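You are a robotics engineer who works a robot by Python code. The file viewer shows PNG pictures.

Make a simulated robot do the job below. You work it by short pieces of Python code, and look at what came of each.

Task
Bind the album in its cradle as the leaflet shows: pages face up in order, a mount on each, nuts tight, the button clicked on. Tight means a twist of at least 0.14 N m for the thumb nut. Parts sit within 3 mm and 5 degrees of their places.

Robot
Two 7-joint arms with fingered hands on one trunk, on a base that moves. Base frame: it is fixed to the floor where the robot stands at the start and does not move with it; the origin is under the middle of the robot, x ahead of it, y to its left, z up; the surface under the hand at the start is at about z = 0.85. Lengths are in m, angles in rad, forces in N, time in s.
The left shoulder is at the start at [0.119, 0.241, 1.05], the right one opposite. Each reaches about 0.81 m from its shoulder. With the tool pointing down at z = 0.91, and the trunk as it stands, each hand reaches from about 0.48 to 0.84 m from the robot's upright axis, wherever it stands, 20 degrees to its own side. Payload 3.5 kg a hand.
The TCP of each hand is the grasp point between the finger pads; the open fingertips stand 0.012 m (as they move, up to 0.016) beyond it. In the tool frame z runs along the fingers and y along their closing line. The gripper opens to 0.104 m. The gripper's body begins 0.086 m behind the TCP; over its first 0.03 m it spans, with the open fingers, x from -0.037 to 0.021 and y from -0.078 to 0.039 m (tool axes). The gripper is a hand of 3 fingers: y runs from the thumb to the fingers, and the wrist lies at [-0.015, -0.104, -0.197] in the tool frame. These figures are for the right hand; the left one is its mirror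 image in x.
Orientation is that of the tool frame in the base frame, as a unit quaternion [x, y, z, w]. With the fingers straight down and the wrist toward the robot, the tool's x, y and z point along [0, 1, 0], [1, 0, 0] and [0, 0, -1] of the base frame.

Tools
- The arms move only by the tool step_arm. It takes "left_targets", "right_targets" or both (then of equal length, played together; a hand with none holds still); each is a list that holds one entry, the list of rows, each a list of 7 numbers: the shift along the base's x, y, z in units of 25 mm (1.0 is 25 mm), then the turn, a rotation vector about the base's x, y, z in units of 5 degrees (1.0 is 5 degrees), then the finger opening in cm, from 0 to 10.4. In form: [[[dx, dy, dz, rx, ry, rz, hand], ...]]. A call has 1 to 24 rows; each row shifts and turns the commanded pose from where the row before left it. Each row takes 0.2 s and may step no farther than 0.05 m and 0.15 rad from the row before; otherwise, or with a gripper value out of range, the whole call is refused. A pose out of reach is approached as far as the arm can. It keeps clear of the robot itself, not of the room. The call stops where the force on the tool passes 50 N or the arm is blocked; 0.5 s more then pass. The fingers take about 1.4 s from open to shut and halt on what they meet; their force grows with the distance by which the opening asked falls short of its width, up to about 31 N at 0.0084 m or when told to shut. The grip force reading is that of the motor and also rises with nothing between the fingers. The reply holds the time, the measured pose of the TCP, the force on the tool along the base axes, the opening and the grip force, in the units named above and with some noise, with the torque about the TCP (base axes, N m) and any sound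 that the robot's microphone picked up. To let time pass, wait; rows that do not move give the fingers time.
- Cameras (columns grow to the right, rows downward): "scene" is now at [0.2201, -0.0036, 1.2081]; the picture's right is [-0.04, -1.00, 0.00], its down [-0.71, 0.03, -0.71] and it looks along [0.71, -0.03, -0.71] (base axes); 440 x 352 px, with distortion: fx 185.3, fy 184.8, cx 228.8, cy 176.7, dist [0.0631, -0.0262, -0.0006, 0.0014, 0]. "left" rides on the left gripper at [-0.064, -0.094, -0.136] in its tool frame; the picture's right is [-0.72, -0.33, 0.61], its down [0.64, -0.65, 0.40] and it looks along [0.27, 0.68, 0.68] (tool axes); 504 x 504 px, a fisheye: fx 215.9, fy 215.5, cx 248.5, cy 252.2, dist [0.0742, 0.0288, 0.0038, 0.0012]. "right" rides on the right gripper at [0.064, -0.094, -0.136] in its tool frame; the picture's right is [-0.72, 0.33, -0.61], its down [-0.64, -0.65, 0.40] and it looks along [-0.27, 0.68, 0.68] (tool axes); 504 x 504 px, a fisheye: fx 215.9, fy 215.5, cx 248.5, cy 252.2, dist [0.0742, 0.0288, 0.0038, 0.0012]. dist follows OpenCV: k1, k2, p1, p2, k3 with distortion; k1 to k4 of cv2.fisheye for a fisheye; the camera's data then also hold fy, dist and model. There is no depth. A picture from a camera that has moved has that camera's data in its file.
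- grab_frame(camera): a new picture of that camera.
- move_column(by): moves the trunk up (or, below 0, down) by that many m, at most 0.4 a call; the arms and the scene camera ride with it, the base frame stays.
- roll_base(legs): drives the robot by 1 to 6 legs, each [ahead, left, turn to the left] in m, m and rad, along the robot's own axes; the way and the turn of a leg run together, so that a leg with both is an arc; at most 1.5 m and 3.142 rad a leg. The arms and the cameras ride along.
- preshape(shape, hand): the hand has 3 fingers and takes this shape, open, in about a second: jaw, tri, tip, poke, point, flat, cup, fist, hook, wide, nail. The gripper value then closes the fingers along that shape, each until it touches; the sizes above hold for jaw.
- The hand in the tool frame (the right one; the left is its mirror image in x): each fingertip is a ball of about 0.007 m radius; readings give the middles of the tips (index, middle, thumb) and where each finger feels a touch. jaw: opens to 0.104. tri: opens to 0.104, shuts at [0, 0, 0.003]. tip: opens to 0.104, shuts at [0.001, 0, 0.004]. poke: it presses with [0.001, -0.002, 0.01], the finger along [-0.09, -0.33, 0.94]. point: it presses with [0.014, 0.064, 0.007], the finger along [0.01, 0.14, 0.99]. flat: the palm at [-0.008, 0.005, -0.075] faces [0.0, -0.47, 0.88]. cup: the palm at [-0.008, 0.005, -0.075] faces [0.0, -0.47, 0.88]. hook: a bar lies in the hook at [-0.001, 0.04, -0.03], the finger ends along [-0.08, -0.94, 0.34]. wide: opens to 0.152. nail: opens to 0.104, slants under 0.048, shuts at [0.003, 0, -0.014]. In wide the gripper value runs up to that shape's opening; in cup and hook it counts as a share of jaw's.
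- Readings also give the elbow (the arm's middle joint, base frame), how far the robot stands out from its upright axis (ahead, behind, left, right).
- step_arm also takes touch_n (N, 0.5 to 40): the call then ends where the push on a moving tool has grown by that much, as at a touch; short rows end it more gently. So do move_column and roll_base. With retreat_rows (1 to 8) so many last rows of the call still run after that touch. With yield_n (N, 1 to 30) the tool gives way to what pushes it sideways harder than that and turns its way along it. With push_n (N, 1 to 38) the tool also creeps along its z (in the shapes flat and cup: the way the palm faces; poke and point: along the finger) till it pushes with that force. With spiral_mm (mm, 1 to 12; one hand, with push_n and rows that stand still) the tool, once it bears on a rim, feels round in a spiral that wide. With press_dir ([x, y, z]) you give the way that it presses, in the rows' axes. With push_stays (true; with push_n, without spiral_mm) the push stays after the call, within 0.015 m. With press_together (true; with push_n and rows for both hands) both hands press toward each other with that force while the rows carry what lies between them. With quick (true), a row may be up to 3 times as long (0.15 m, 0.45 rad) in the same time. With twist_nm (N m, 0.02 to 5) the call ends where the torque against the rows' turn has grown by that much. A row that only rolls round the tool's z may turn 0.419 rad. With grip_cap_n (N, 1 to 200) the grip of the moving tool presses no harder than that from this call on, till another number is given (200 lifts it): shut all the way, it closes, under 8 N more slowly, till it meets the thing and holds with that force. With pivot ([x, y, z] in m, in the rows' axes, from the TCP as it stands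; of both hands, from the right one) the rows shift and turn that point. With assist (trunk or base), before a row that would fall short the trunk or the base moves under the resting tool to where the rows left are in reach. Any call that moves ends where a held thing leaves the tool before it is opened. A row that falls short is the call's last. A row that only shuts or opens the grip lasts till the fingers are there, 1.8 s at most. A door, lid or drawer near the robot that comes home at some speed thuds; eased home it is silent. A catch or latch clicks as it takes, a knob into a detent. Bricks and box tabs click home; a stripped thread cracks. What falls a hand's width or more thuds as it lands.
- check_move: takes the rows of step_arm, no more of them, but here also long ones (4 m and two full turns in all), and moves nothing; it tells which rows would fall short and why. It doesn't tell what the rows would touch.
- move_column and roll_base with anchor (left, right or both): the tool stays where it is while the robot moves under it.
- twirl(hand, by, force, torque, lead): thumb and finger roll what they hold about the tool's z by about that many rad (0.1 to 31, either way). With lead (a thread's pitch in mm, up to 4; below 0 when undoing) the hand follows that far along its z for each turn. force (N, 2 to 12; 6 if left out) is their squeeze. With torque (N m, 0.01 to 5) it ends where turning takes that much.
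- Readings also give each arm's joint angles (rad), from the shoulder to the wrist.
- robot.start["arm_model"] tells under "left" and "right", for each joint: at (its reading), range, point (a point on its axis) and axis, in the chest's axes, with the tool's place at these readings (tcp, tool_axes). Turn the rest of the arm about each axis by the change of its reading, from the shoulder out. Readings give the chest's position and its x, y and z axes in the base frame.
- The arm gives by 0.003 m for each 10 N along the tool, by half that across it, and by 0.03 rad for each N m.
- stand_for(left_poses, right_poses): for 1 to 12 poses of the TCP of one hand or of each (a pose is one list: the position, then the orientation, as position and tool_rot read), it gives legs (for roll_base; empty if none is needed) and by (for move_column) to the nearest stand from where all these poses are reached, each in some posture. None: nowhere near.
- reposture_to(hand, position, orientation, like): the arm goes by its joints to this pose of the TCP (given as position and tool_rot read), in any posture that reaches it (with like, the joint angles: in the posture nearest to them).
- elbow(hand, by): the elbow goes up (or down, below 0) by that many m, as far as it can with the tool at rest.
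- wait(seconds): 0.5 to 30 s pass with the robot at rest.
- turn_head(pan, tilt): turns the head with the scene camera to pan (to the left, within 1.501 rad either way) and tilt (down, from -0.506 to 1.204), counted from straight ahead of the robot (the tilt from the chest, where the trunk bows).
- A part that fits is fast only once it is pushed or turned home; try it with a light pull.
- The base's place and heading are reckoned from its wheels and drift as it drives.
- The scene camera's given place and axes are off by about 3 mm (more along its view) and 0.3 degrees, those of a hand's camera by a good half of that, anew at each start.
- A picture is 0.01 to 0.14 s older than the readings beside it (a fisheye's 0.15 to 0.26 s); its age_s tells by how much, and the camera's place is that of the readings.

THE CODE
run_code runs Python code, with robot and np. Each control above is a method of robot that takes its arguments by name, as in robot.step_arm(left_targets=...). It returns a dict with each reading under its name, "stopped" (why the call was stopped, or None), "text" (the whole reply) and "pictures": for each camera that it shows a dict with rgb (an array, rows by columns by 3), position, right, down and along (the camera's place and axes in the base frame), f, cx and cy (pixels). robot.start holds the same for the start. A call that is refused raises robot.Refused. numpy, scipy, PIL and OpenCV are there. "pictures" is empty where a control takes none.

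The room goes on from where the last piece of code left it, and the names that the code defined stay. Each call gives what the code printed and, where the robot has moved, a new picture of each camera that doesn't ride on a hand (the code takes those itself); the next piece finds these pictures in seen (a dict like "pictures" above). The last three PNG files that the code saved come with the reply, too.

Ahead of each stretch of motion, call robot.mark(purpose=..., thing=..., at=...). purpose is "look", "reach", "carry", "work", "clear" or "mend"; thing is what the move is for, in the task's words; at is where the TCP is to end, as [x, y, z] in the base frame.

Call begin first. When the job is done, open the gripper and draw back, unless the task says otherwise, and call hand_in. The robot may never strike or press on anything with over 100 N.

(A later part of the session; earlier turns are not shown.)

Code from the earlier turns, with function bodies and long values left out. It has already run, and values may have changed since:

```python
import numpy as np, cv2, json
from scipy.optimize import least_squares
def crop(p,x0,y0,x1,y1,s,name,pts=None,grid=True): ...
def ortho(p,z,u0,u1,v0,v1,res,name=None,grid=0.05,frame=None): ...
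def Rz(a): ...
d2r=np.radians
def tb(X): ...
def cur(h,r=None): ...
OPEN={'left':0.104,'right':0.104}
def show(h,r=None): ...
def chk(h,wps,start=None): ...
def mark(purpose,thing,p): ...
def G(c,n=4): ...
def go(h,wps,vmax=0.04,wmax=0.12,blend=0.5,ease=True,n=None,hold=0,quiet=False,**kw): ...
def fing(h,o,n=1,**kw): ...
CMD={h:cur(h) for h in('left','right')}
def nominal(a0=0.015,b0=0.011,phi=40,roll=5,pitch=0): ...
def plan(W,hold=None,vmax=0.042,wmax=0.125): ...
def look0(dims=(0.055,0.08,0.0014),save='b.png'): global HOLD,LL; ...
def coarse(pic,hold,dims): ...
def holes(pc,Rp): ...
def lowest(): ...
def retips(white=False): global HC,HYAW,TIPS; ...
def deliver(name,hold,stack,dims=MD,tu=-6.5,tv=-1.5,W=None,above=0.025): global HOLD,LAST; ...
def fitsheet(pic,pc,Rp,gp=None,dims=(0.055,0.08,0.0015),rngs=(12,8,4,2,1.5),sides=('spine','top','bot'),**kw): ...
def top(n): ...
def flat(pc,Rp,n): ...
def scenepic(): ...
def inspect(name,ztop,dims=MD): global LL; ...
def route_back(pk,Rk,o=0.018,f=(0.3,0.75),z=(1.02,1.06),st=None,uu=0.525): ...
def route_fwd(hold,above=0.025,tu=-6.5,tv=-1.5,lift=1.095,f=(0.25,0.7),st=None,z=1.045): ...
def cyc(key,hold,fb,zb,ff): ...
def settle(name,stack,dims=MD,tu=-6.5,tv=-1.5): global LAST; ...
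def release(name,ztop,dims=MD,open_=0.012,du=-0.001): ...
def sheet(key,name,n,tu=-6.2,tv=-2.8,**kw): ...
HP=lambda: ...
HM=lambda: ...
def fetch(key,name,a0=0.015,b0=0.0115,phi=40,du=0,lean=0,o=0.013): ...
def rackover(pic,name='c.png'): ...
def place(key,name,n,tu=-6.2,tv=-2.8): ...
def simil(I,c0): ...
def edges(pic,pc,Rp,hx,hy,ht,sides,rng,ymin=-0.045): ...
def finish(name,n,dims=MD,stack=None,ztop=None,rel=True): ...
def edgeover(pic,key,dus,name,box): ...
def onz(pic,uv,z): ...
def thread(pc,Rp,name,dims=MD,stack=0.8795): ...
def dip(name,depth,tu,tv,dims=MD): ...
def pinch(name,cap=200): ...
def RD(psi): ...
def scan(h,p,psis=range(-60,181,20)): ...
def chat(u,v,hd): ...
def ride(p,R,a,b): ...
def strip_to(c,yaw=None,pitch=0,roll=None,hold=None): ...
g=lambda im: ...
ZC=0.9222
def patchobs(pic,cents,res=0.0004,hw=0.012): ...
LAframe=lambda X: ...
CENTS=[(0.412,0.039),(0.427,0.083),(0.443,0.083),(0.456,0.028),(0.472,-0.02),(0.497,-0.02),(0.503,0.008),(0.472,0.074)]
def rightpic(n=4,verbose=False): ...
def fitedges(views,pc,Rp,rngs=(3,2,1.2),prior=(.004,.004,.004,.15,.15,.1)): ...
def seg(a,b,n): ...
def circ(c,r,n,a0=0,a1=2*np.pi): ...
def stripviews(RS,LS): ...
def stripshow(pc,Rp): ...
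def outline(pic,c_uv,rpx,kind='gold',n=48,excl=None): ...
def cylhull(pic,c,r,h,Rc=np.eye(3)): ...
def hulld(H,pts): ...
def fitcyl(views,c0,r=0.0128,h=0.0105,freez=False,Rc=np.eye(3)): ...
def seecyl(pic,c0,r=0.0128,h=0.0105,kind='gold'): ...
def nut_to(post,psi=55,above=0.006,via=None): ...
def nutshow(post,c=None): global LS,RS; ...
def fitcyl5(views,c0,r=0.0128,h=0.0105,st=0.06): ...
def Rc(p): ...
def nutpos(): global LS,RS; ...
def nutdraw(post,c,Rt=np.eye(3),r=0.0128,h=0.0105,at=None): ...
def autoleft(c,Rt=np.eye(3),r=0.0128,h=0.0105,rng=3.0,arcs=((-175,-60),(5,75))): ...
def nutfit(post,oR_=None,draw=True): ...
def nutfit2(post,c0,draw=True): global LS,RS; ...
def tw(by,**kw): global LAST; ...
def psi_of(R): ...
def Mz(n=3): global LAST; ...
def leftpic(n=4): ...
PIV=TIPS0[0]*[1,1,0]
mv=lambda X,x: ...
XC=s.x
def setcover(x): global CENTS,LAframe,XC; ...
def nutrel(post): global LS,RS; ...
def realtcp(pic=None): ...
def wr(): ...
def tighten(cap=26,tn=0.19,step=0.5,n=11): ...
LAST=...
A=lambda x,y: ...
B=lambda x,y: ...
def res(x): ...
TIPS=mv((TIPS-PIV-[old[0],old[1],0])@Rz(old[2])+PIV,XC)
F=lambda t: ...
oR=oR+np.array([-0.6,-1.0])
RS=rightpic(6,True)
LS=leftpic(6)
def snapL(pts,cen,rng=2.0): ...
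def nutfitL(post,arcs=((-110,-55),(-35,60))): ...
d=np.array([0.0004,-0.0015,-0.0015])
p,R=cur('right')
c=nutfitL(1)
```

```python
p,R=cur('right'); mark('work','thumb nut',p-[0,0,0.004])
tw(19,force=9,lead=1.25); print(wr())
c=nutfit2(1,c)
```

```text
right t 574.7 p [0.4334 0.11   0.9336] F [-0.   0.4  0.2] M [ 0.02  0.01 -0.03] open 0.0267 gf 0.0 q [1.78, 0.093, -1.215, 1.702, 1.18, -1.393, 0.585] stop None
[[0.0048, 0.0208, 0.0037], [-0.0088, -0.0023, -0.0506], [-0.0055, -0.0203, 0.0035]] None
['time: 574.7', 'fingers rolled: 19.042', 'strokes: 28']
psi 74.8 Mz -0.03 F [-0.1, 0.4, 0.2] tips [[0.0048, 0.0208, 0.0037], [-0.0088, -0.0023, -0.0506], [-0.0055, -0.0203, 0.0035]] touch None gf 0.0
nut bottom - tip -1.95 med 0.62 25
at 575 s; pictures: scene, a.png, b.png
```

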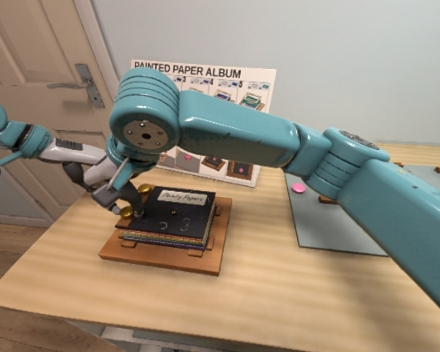

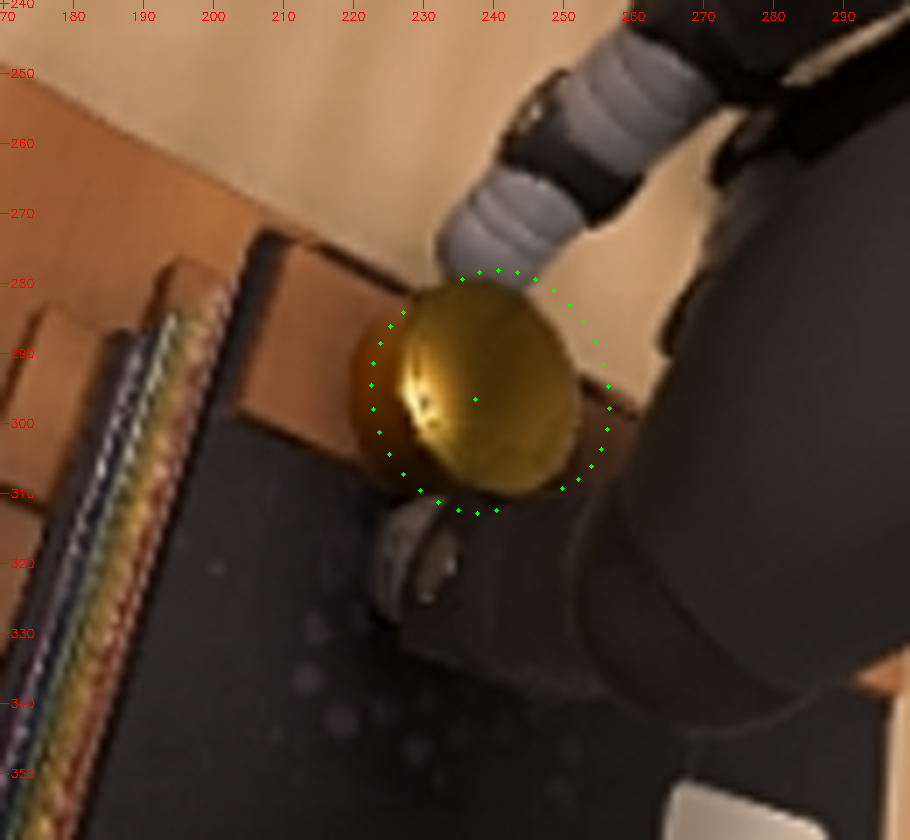

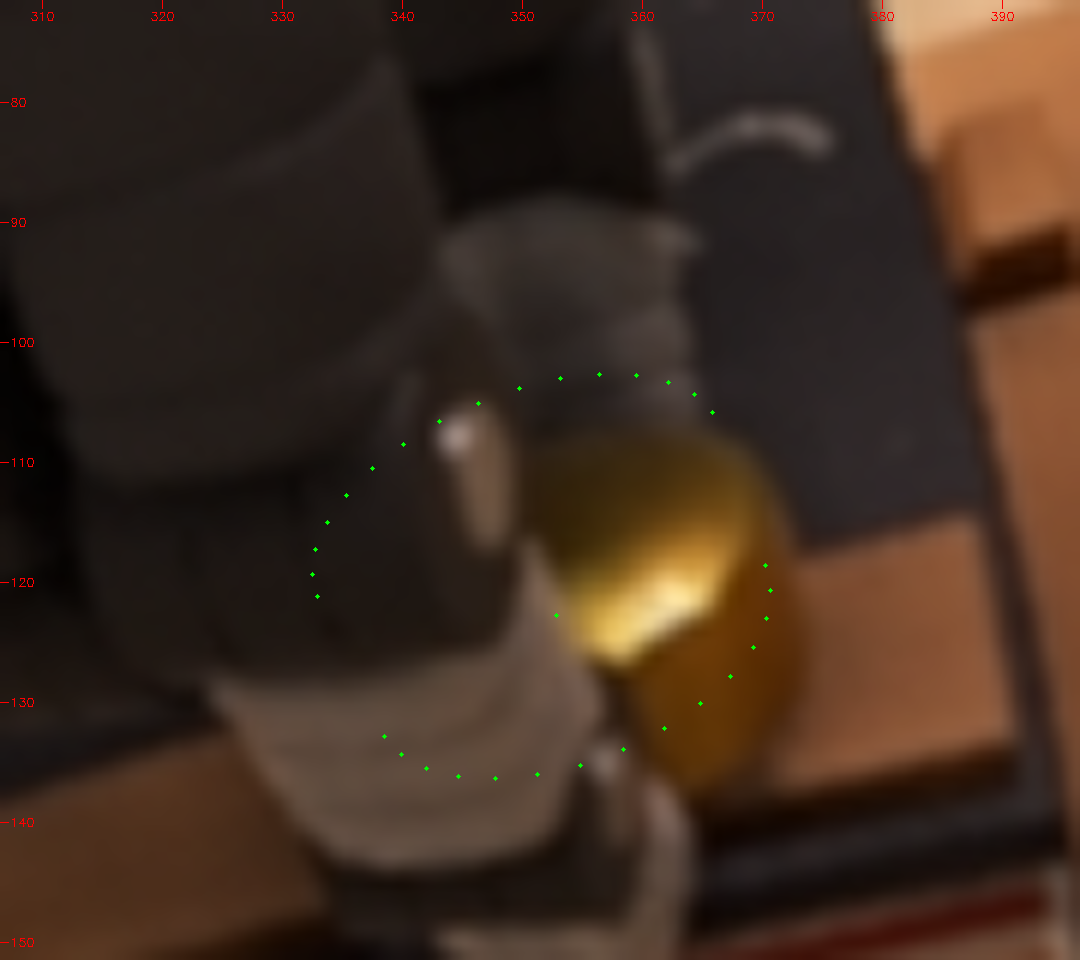

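```python
cc=fitcyl([(RS,oR)],np.r_[TIPS[1][:2],0.9342-0.007]); print((cc[0]-TIPS[1])*1e3,cc[1:], 'right only',(nutpos()-TIPS[1])*1e3)
tw(8,force=9,lead=1.25); print(wr())
print('right only',(nutpos()-TIPS[1])*1e3)
nutdraw(1,np.r_[TIPS[1][:2],0.9342-0.0075],h=0.0115)
```

```text
[-0.1543 -0.417  -7.    ] (0.47, 11) right only [  2.1149   0.863  -10.2298]
right t 618.4 p [0.4292 0.1163 0.9337] F [-0.5 -0.7 -1.2] M [-0.01  0.02 -0.01] open 0.0373 gf 0.2 q [1.906, -0.124, -1.351, 1.642, 0.972, -1.812, 1.585] stop it turns too hard, or the strokes slip, at about 0.47 N m
[[-0.0007, 0.024, 0.0035], [-0.009, -0.0039, -0.0469], [-0.0001, -0.0252, 0.0034]] None
['time: 618.4', 'fingers rolled: 2.601', 'strokes: 6', 'stopped: it turns too hard, or the strokes slip, at about 0.47 N m']
psi 21.6 Mz -0.01 F [-0.3, -0.8, -1.2] tips [[-0.0007, 0.024, 0.0035], [-0.009, -0.0039, -0.0469], [-0.0001, -0.0252, 0.0034]] touch None gf 0.2
right only [ -5.0436  11.66   -11.1069]
at 618 s; pictures: scene, a.png, b.png
```

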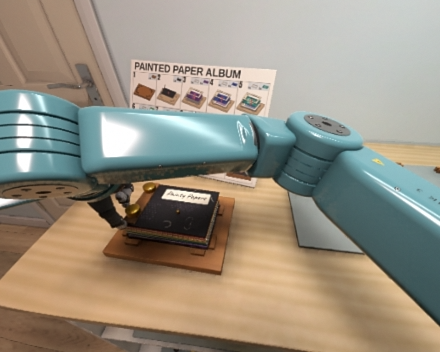

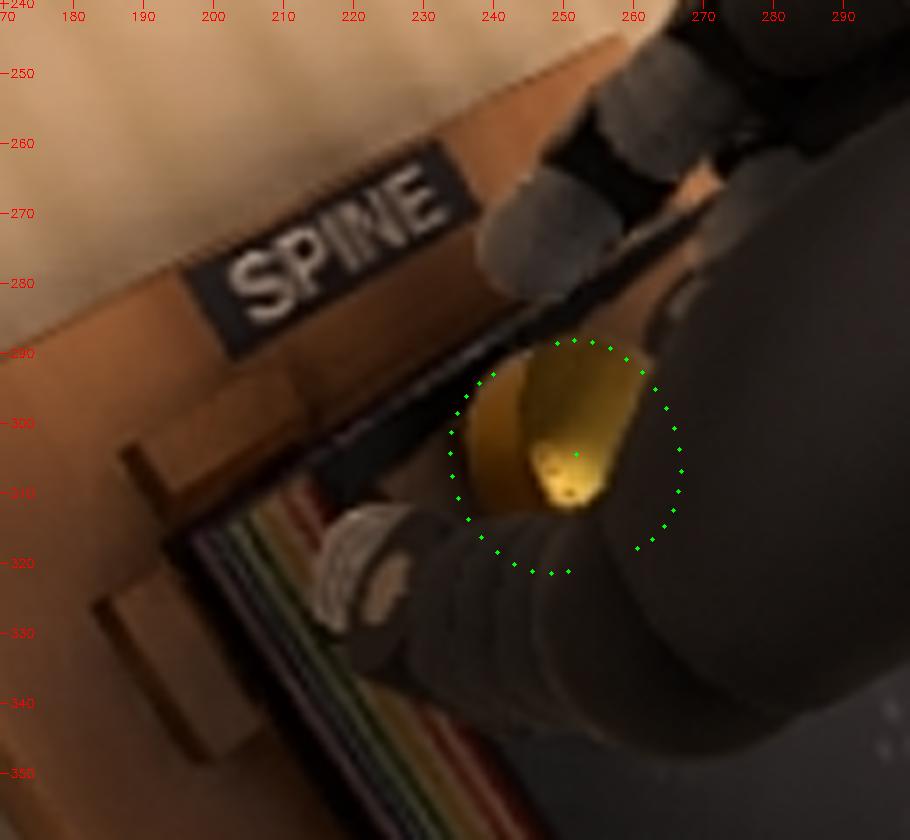

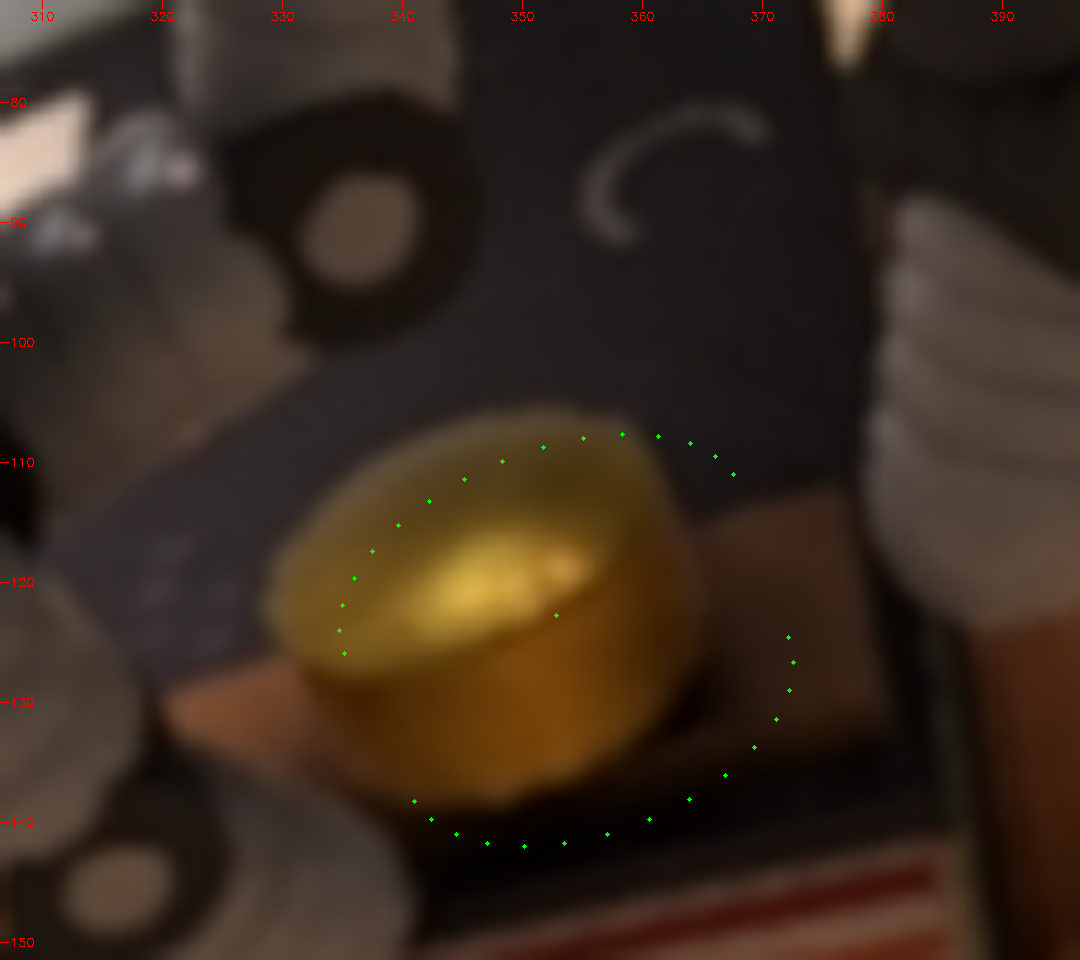

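```python
print(LAST['text'])
S=G('scene',4); Rr_=G('right',4); L=G('left',4)
crop(S,80,150,260,290,6,'a.png'); crop(Rr_,0,0,504,504,2,'b.png'); crop(L,200,0,480,280,4,'c.png')
```

```text
time: 618.4
left_position: [0.4473, 0.343, 0.8955]
left_tool_rot: [0.893, 0.451, 0.002, 0.001]
left_contact_force: [0.1, -0.1, -0.4]
left_mean force: [-0.04, -0.08, 0.04]
left_moment: [0.02, -0.01, 0.03]
left_opening: 0.0094
left_finger_force: 0.0
left_shape: jaw
left_fingertips: [[-0.006, 0.0128, 0.0037], [0.0125, 0.0121, 0.004], [0.0003, -0.0125, 0.003]]
left_joint angles: [1.859, 0.805, -1.433, 1.428, 1.922, -1.169, -0.632]
left_elbow: [0.0963, 0.4032, 1.0542]
right_position: [0.3837, 0.2128, 0.9337]
right_tool_rot: [0.461, 0.888, 0.006, -0.011]
right_contact_force: [-0.3, -0.8, -1.2]
right_mean force: [-1.23, 0.39, 0.13]
right_moment: [-0.01, 0.02, -0.01]
right_opening: 0.0373
right_finger_force: 0.2
right_shape: tip
right_fingertips: [[-0.0007, 0.024, 0.0035], [-0.009, -0.0039, -0.0469], [-0.0001, -0.0252, 0.0034]]
right_joint angles: [1.906, -0.124, -1.351, 1.642, 0.972, -1.812, 1.585]
right_elbow: [0.4786, -0.0792, 1.0675]
trunk travel left (down, up): [-0.149, 0.606]
robot x, y, heading: [0.0319, -0.1519, 0.566]
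stands out: [0.653, 0.24, 0.506, 0.299]
chest position: [0.1182, -0.0994, 1.0547]
chest axes: [[0.8096, 0.516, -0.2797], [-0.5374, 0.8433, 0.0], [0.2359, 0.1503, 0.9601]]
head pan, tilt: [-0.222, 0.7]
fingers rolled: 2.601
strokes: 6
stopped: it turns too hard, or the strokes slip, at about 0.47 N m
at 618 s; pictures: a.png, b.png, c.png
```

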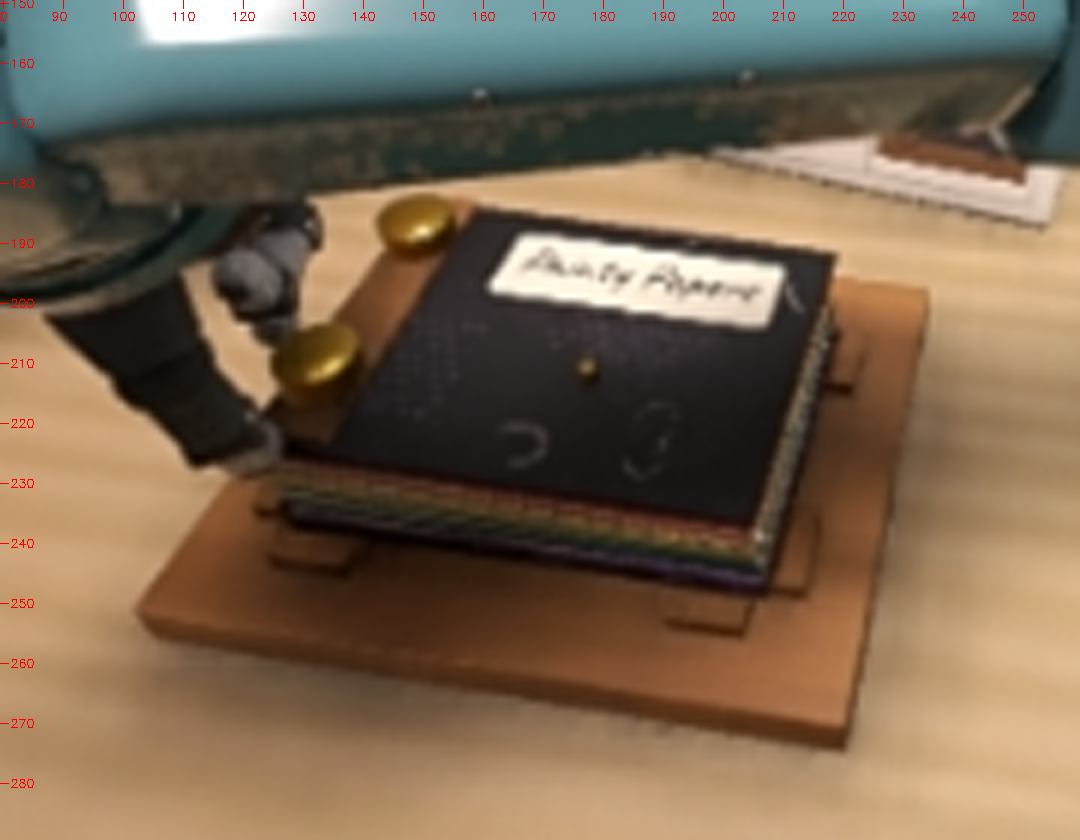

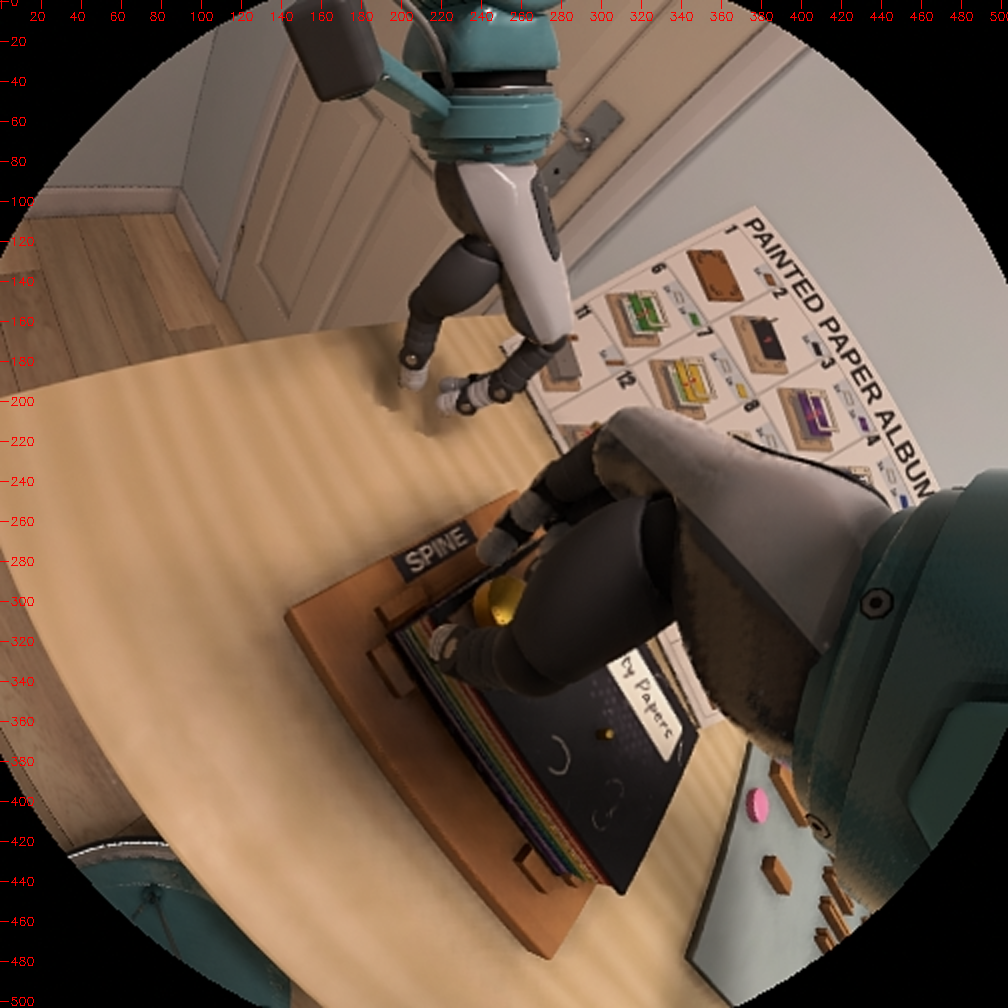

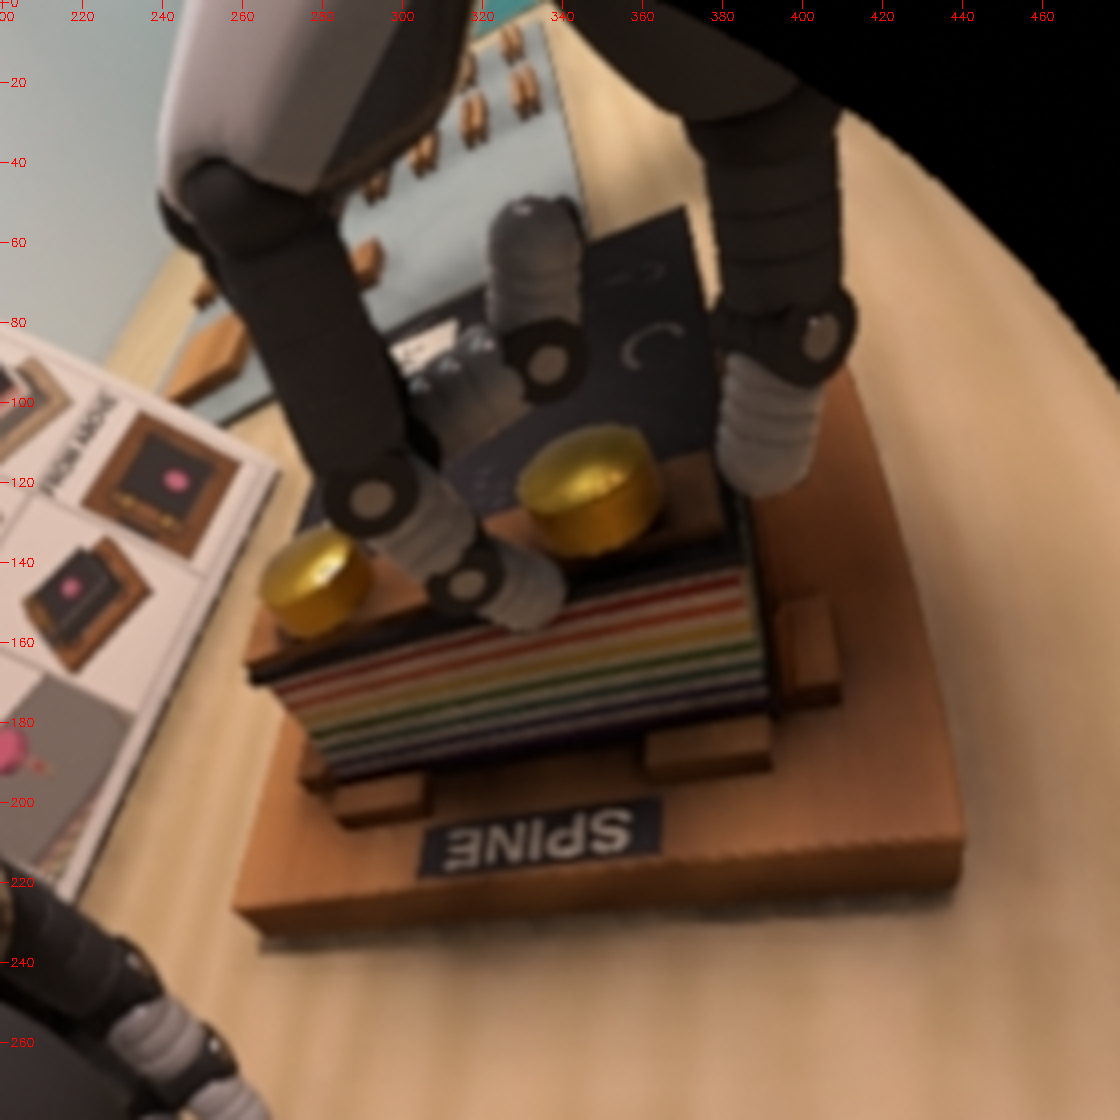

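```python
S=G('scene',8); LS=leftpic(6); Rq=G('right',6)
def covfit(pic,x0=None,it=3):
    x=np.array(XC if x0 is None else x0); keep=XC.copy()
    for k in range(it):
        setcover(x); ob=patchobs(pic,CENTS)
        A=np.array([o[0] for o in ob]); D=np.array([[o[3],o[4],0] for o in ob])*1e-3; B=A+D
        A0=(A-PIV-[x[0],x[1],0])@Rz(x[2])+PIV
        s=least_squares(lambda y: (mv(A0,y)-B)[:,:2].ravel()*1e3,x,x_scale=1e-3,loss='soft_l1',f_scale=0.4); x=s.x
    setcover(keep); return x,len(ob),np.round(s.fun,1)
for nm,pic in (('scene',S),('right',Rq)):
    try:
        x,n,r=covfit(pic,XC+[0.004,-0.003,0]); print(nm,x[:2]*1e3,np.degrees(x[2]),n,r)
    except Exception as e: print(nm,e)
print('old',XC[:2]*1e3,np.degrees(XC[2]),PIV)
ortho(S,ZC,0.36,0.56,-0.08,0.16,0.00025,'a.png',0.02)
ortho(S,0.8715,0.33,0.60,-0.12,0.20,0.0003,'b.png',0.02)
```

```text
scene [12.6906 -9.9547] -4.149614108967985 7 [ 0.2  0.2  0.1 -0.2 -0.  -0.3 -0.2  0.2  0.1  0.1 -0.   0.1 -0.1 -0.5]
right [10.0088 -6.756 ] -3.9787197887495758 4 [-1.4  0.6 -0.3 -0.5  0.5 -0.4  0.5  0.3]
old [ 8.053  -2.6945] -3.079466139028108 [0.4861 0.1085 0.    ]
at 618 s; pictures: a.png, b.png
```

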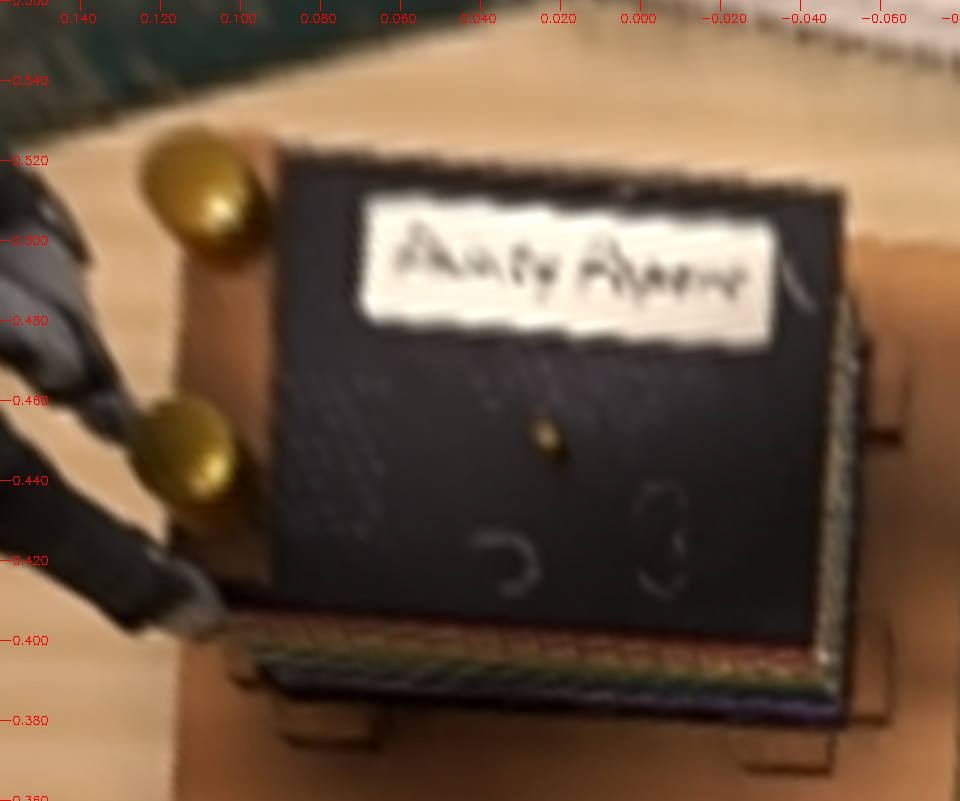

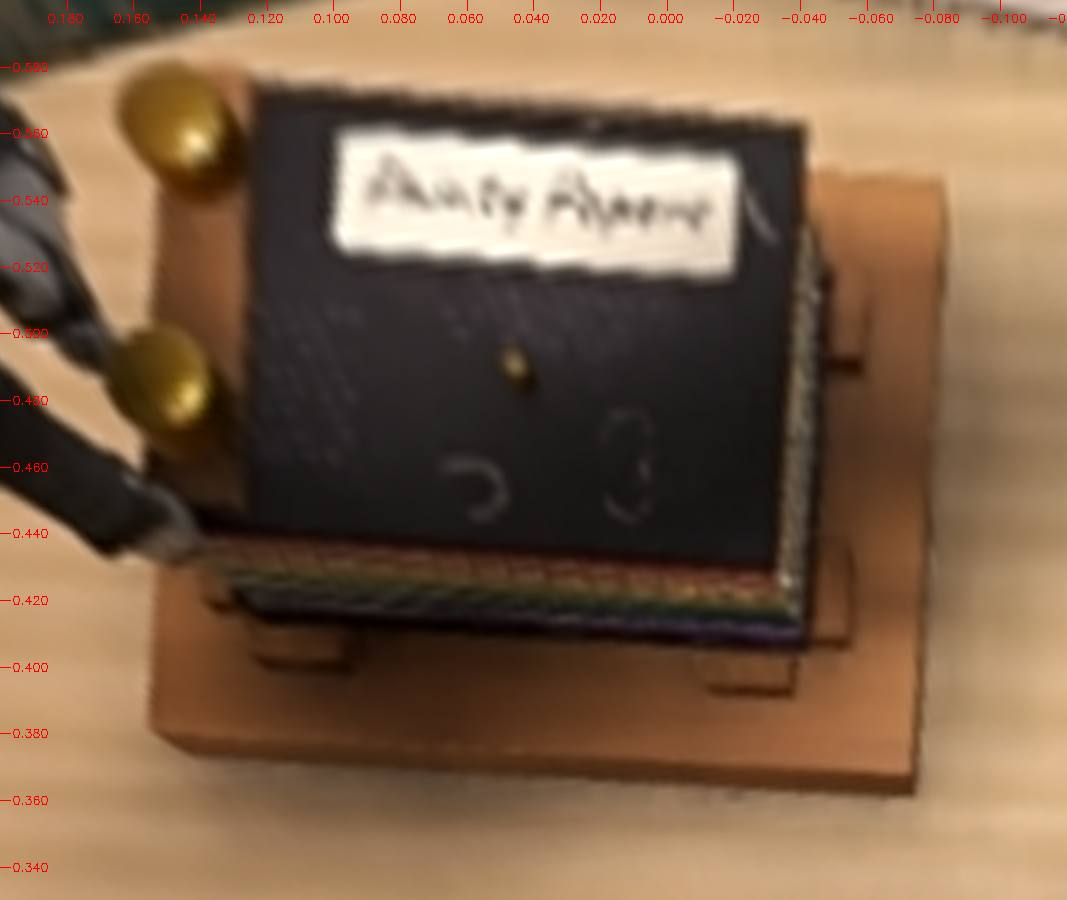

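```python
for uv in [(261.5,231.5),(258.75,227),(449,214),(440.75,209.5)]: print(uv,np.round(onz(LS,np.array(uv,float),0.8715),4), np.round(tb(onz(LS,np.array(uv,float),0.8715)),4))
res_=[]
for post,c0 in ((0,TIPS[0]+[0.004,-0.005,0]),(1,TIPS[1]+[0.004,-0.004,0])):
    c=np.r_[c0[:2],0.9272]
    for k in range(4):
        oL=autoleft(c,h=0.0105,rng=4-k*0.7,arcs=((-180,180),)); c,md,n=fitcyl([(LS,oL)],c,h=0.0105)
    print(post,c,md,n,(c-TIPS[post])*1e3); res_.append(c)
crop(LS,250,90,390,170,8,'a.png',np.vstack([cylhull(LS,c,0.0128,0.0105)[::2,0] for c in res_]))
crop(S,115,175,165,225,16,'b.png',np.vstack([cylhull(S,c,0.0128,0.0105)[::4,0] for c in res_]))
print(np.linalg.norm(res_[0]-res_[1]), np.degrees(np.arctan2(*(res_[0]-res_[1])[1::-1])))
```

```text
(261.5, 231.5) [0.551  0.1519 0.8715] [0.5777 0.018  0.8715]
(258.75, 227) [0.5565 0.1451 0.8715] [0.5815 0.0101 0.8715]
(449, 214) [0.3746 0.1594 0.8715] [0.4079 0.0664 0.8715]
(440.75, 209.5) [0.3798 0.1546 0.8715] [0.4118 0.0606 0.8715]
0 [0.4998 0.0998 0.9272] 0.31 121 [ 5.6879 -7.2735 -7.    ]
1 [0.4359 0.1028 0.9272] 0.46 114 [ 4.8334 -6.3517 -7.    ]
0.0640014187228575 -2.7416914411972777
at 618 s; pictures: a.png, b.png
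```

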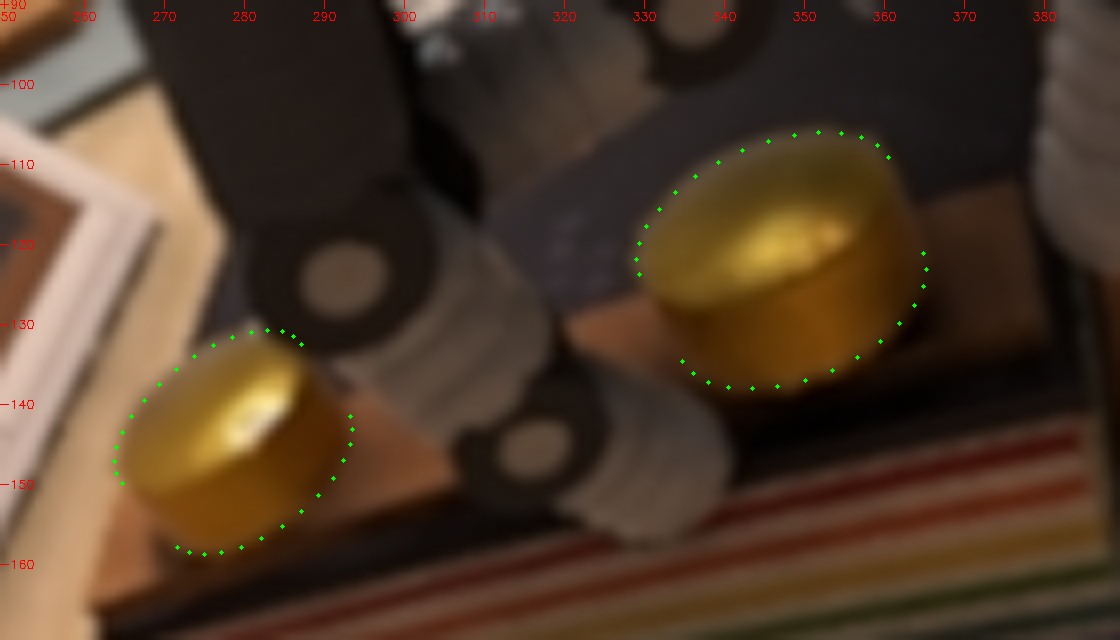

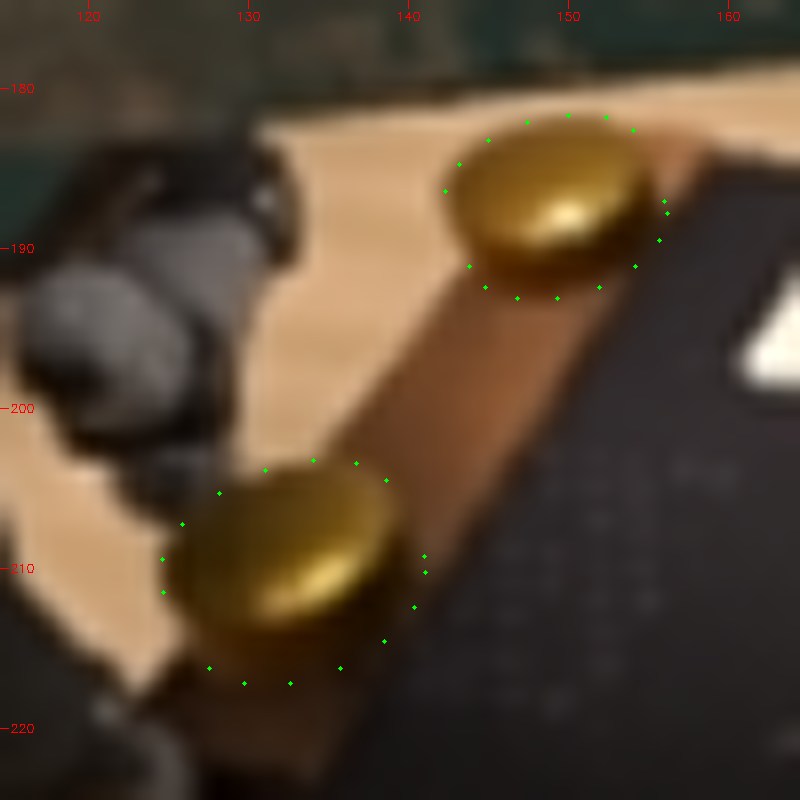

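```python
setcover([0.0132,-0.0100,d2r(-4.15)])
TIPS[0][:2]=[0.4995,0.0998]; TIPS[1][:2]=[0.4356,0.1028]
p,R=CMD['right']; R1=RD(95); tgt=np.r_[TIPS[1][:2]+[0.002,-0.002],0.9375]
W=[(p+[0,0,0.016],R,0.038),(tgt+[0,0,0.022],R1,0.06)]
ok=plan(W,None,0.02,0.13); print(chk('right',W+[(tgt,R1,0.04),(tgt,RD(65),0.04)])['text'])
if ok:
    mark('reach','thumb nut',tgt)
    go('right',W,vmax=0.02,wmax=0.13,quiet=True); show('right')
    LAST=robot.preshape(shape='tri',hand='right'); OPEN['right']=LAST['right_opening']
    q=nutrel(1); print(wr())
```

```text
13 rows {'hand-leaf': (0.211, 1), 'hand-rack': (0.945, 1), 'hand-table': (0.045, 1)} 
 arm {'leaf': (0.225, 13), 'rack': (1.0, 0), 'table': (0.195, 13)}
every row is in reach
right fingertips at the last pose, as now bent (base frame): [[0.387, 0.222, 0.955], [0.405, 0.199, 1.006], [0.403, 0.176, 0.956]]
every row is in reach
right fingertips at the last pose, as now bent (base frame): [[0.4, 0.223, 0.933], [0.403, 0.194, 0.984], [0.39, 0.175, 0.934]]
every row is in reach
right fingertips at the last pose, as now bent (base frame): [[0.4, 0.223, 0.933], [0.403, 0.194, 0.984], [0.39, 0.175, 0.934]]
right t 621.3 p [0.4373 0.1016 0.9584] F [0.6 0.2 0. ] M [-0.   -0.01 -0.01] open 0.0578 gf 0.1 q [1.876, 0.152, -1.25, 1.592, 1.524, -1.248, 0.12] stop None
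post foot in tool mm [-0.9 -1.  31.5]
psi 94.9 Mz 0.01 F [0.6, -0.5, 0.4] tips [[0.0071, 0.0561, 0.0045], [-0.0099, 0.054, 0.0029], [-0.0002, -0.0589, 0.002]] touch None gf 0.1
at 622 s; pictures: scene, a.png, b.png
```

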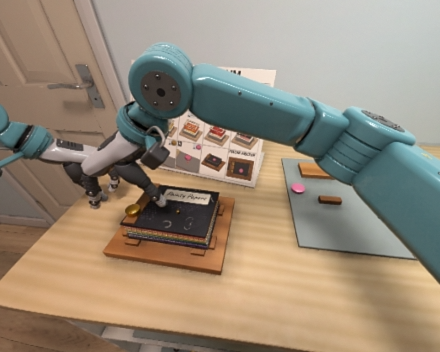

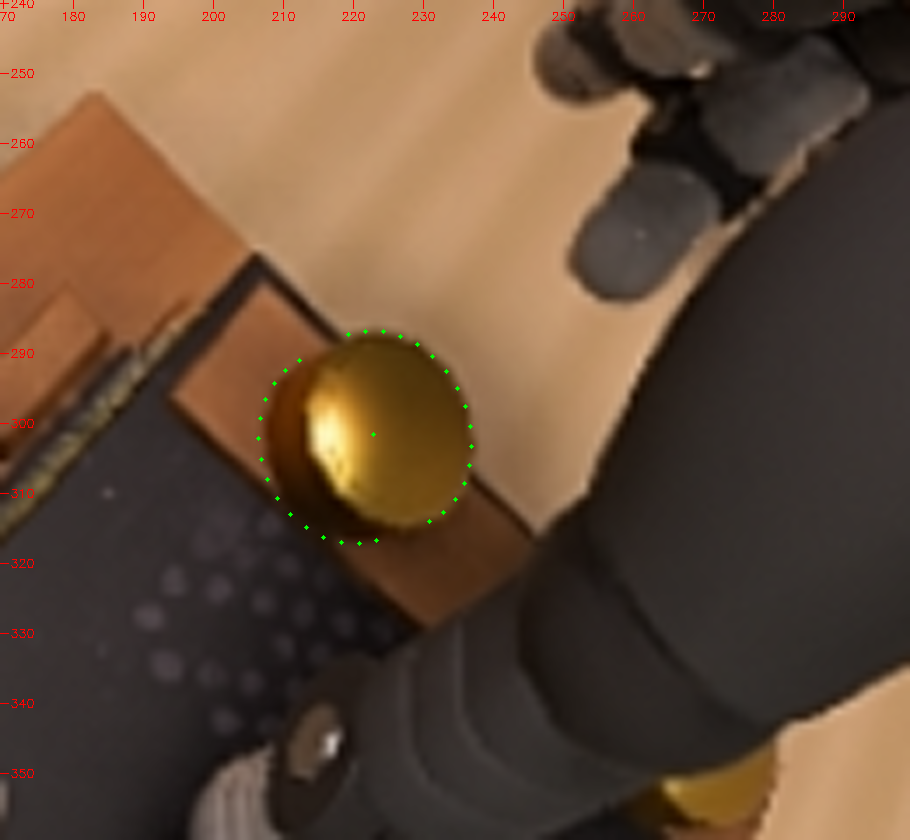

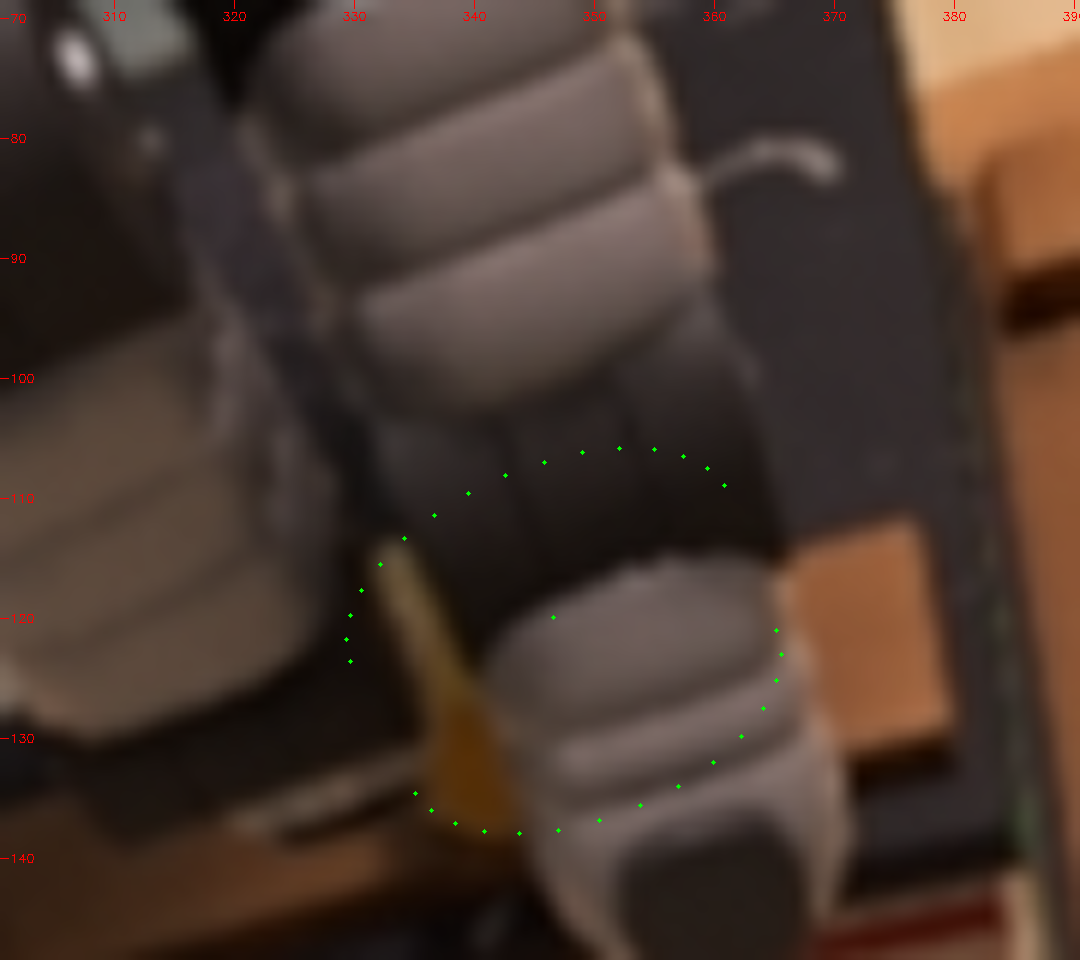

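```python
p,R=CMD['right']; d=R@(q-np.array([-0.4,-0.3,10.2])*1e-3)
go('right',[(p+d*0.55,R,0.05),(p+d,R,0.034)],vmax=0.005,hold=1,quiet=True,touch_n=4); show('right')
q=nutrel(1); print(wr())
```

```text
right t 624.1 p [0.4371 0.1002 0.9374] F [ 0.   1.  -0.5] M [-0.01 -0.01  0.01] open 0.0326 gf 0.1 q [1.848, 0.168, -1.288, 1.616, 1.499, -1.206, 0.127] stop None
post foot in tool mm [-0.7 -0.1 11. ]
psi 94.9 Mz 0.01 F [-0.2, 1.0, -0.5] tips [[0.0091, 0.0225, 0.0039], [-0.0093, 0.023, 0.0036], [0.0003, -0.0251, 0.0031]] touch None gf 0.1
at 624 s; pictures: scene, a.png, b.png
```

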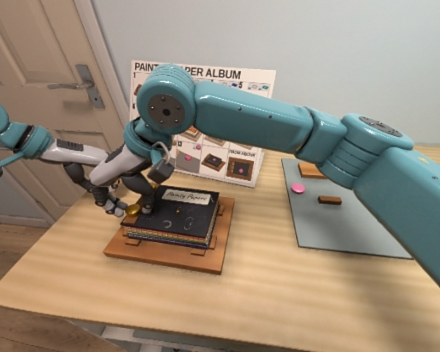

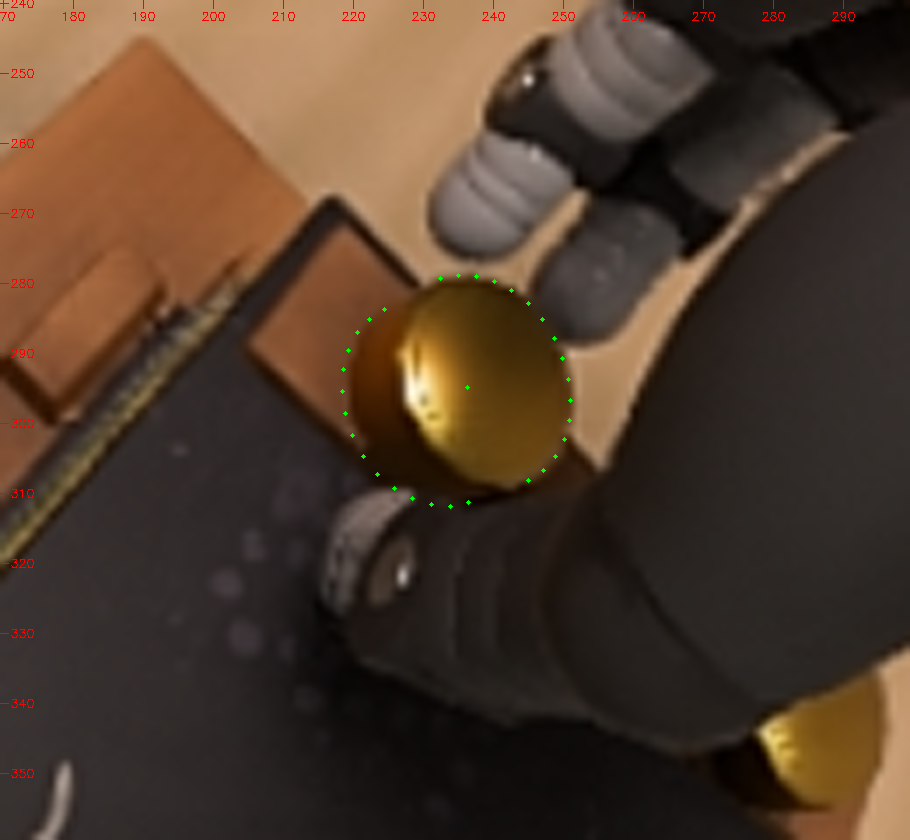

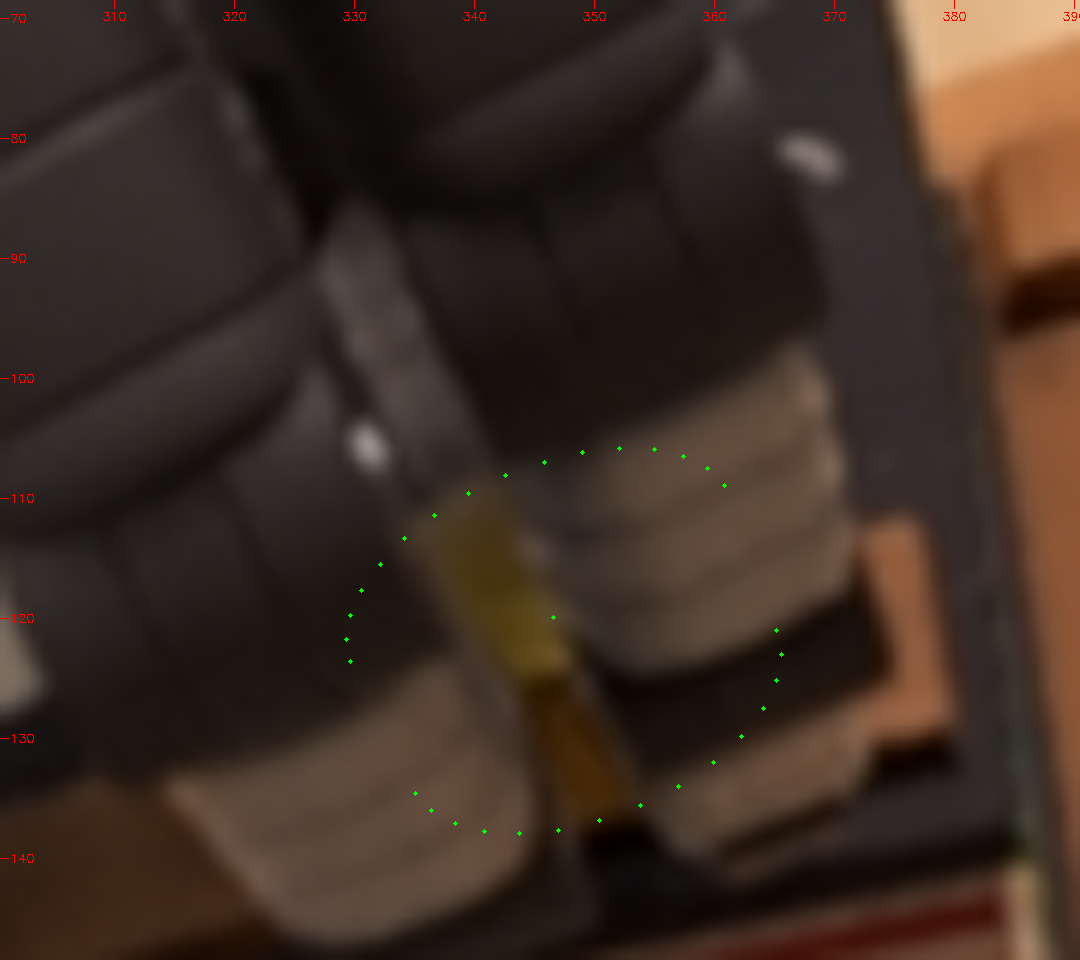

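```python
p,R=CMD['right']; mark('work','thumb nut',p-[0,0,0.001])
go('right',[(p-[0,0,0.001],R,0.029)],vmax=0.005,quiet=True)
ok=tighten(); print(ok); show('right')
q=nutrel(1)
```

```text
psi 94.9 Mz 0.00 F [-1.2, 1.8, -0.5] tips [[0.0094, 0.0165, 0.004], [-0.0088, 0.0175, 0.0033], [0.0007, -0.0158, 0.0018]] touch [[0.0075, 0.012, 0.0039], [-0.0072, 0.0133, 0.003], [0.0003, -0.0096, 0.0014]] gf 18.1
psi 94.9 Mz -0.03 F [-2.9, 1.1, -0.3] tips [[0.0094, 0.0165, 0.004], [-0.0088, 0.0175, 0.0033], [0.0007, -0.0158, 0.0018]] touch [[0.0061, 0.0122, 0.0043], [-0.0074, 0.0133, 0.0032], [0.0003, -0.0101, 0.0018]] gf 26.2
stopped in row 8 (right hand): the torque grew by the amount asked; the commanded pose is now the measured one
psi 78.8 Mz 0.15 F [-2.2, 0.3, -0.1] tips [[0.0098, 0.0136, 0.0043], [-0.0103, 0.0174, 0.0037], [-0.0028, -0.0142, 0.0016]] touch [[0.0083, 0.0117, 0.0032], [-0.0081, 0.0145, 0.0063], [-0.0022, -0.0096, 0.0015]] gf 26.3
['time: 629.5', 'stopped in row 8 (right hand): the torque grew by the amount asked; the commanded pose is now the measured one']
True
right t 629.5 p [0.4361 0.1019 0.9356] F [-2.1  0.8 -0.1] M [ 0.13 -0.02  0.15] open 0.0165 gf 26.3 q [1.881, 0.171, -1.332, 1.717, 1.316, -1.236, 0.531] stop stopped in row 8 (right hand): the torque grew by the amount asked; the commanded pose is now the measured one
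post foot in tool mm [-1.1 -0.5  9.2]
at 630 s; pictures: scene, a.png, b.png
```

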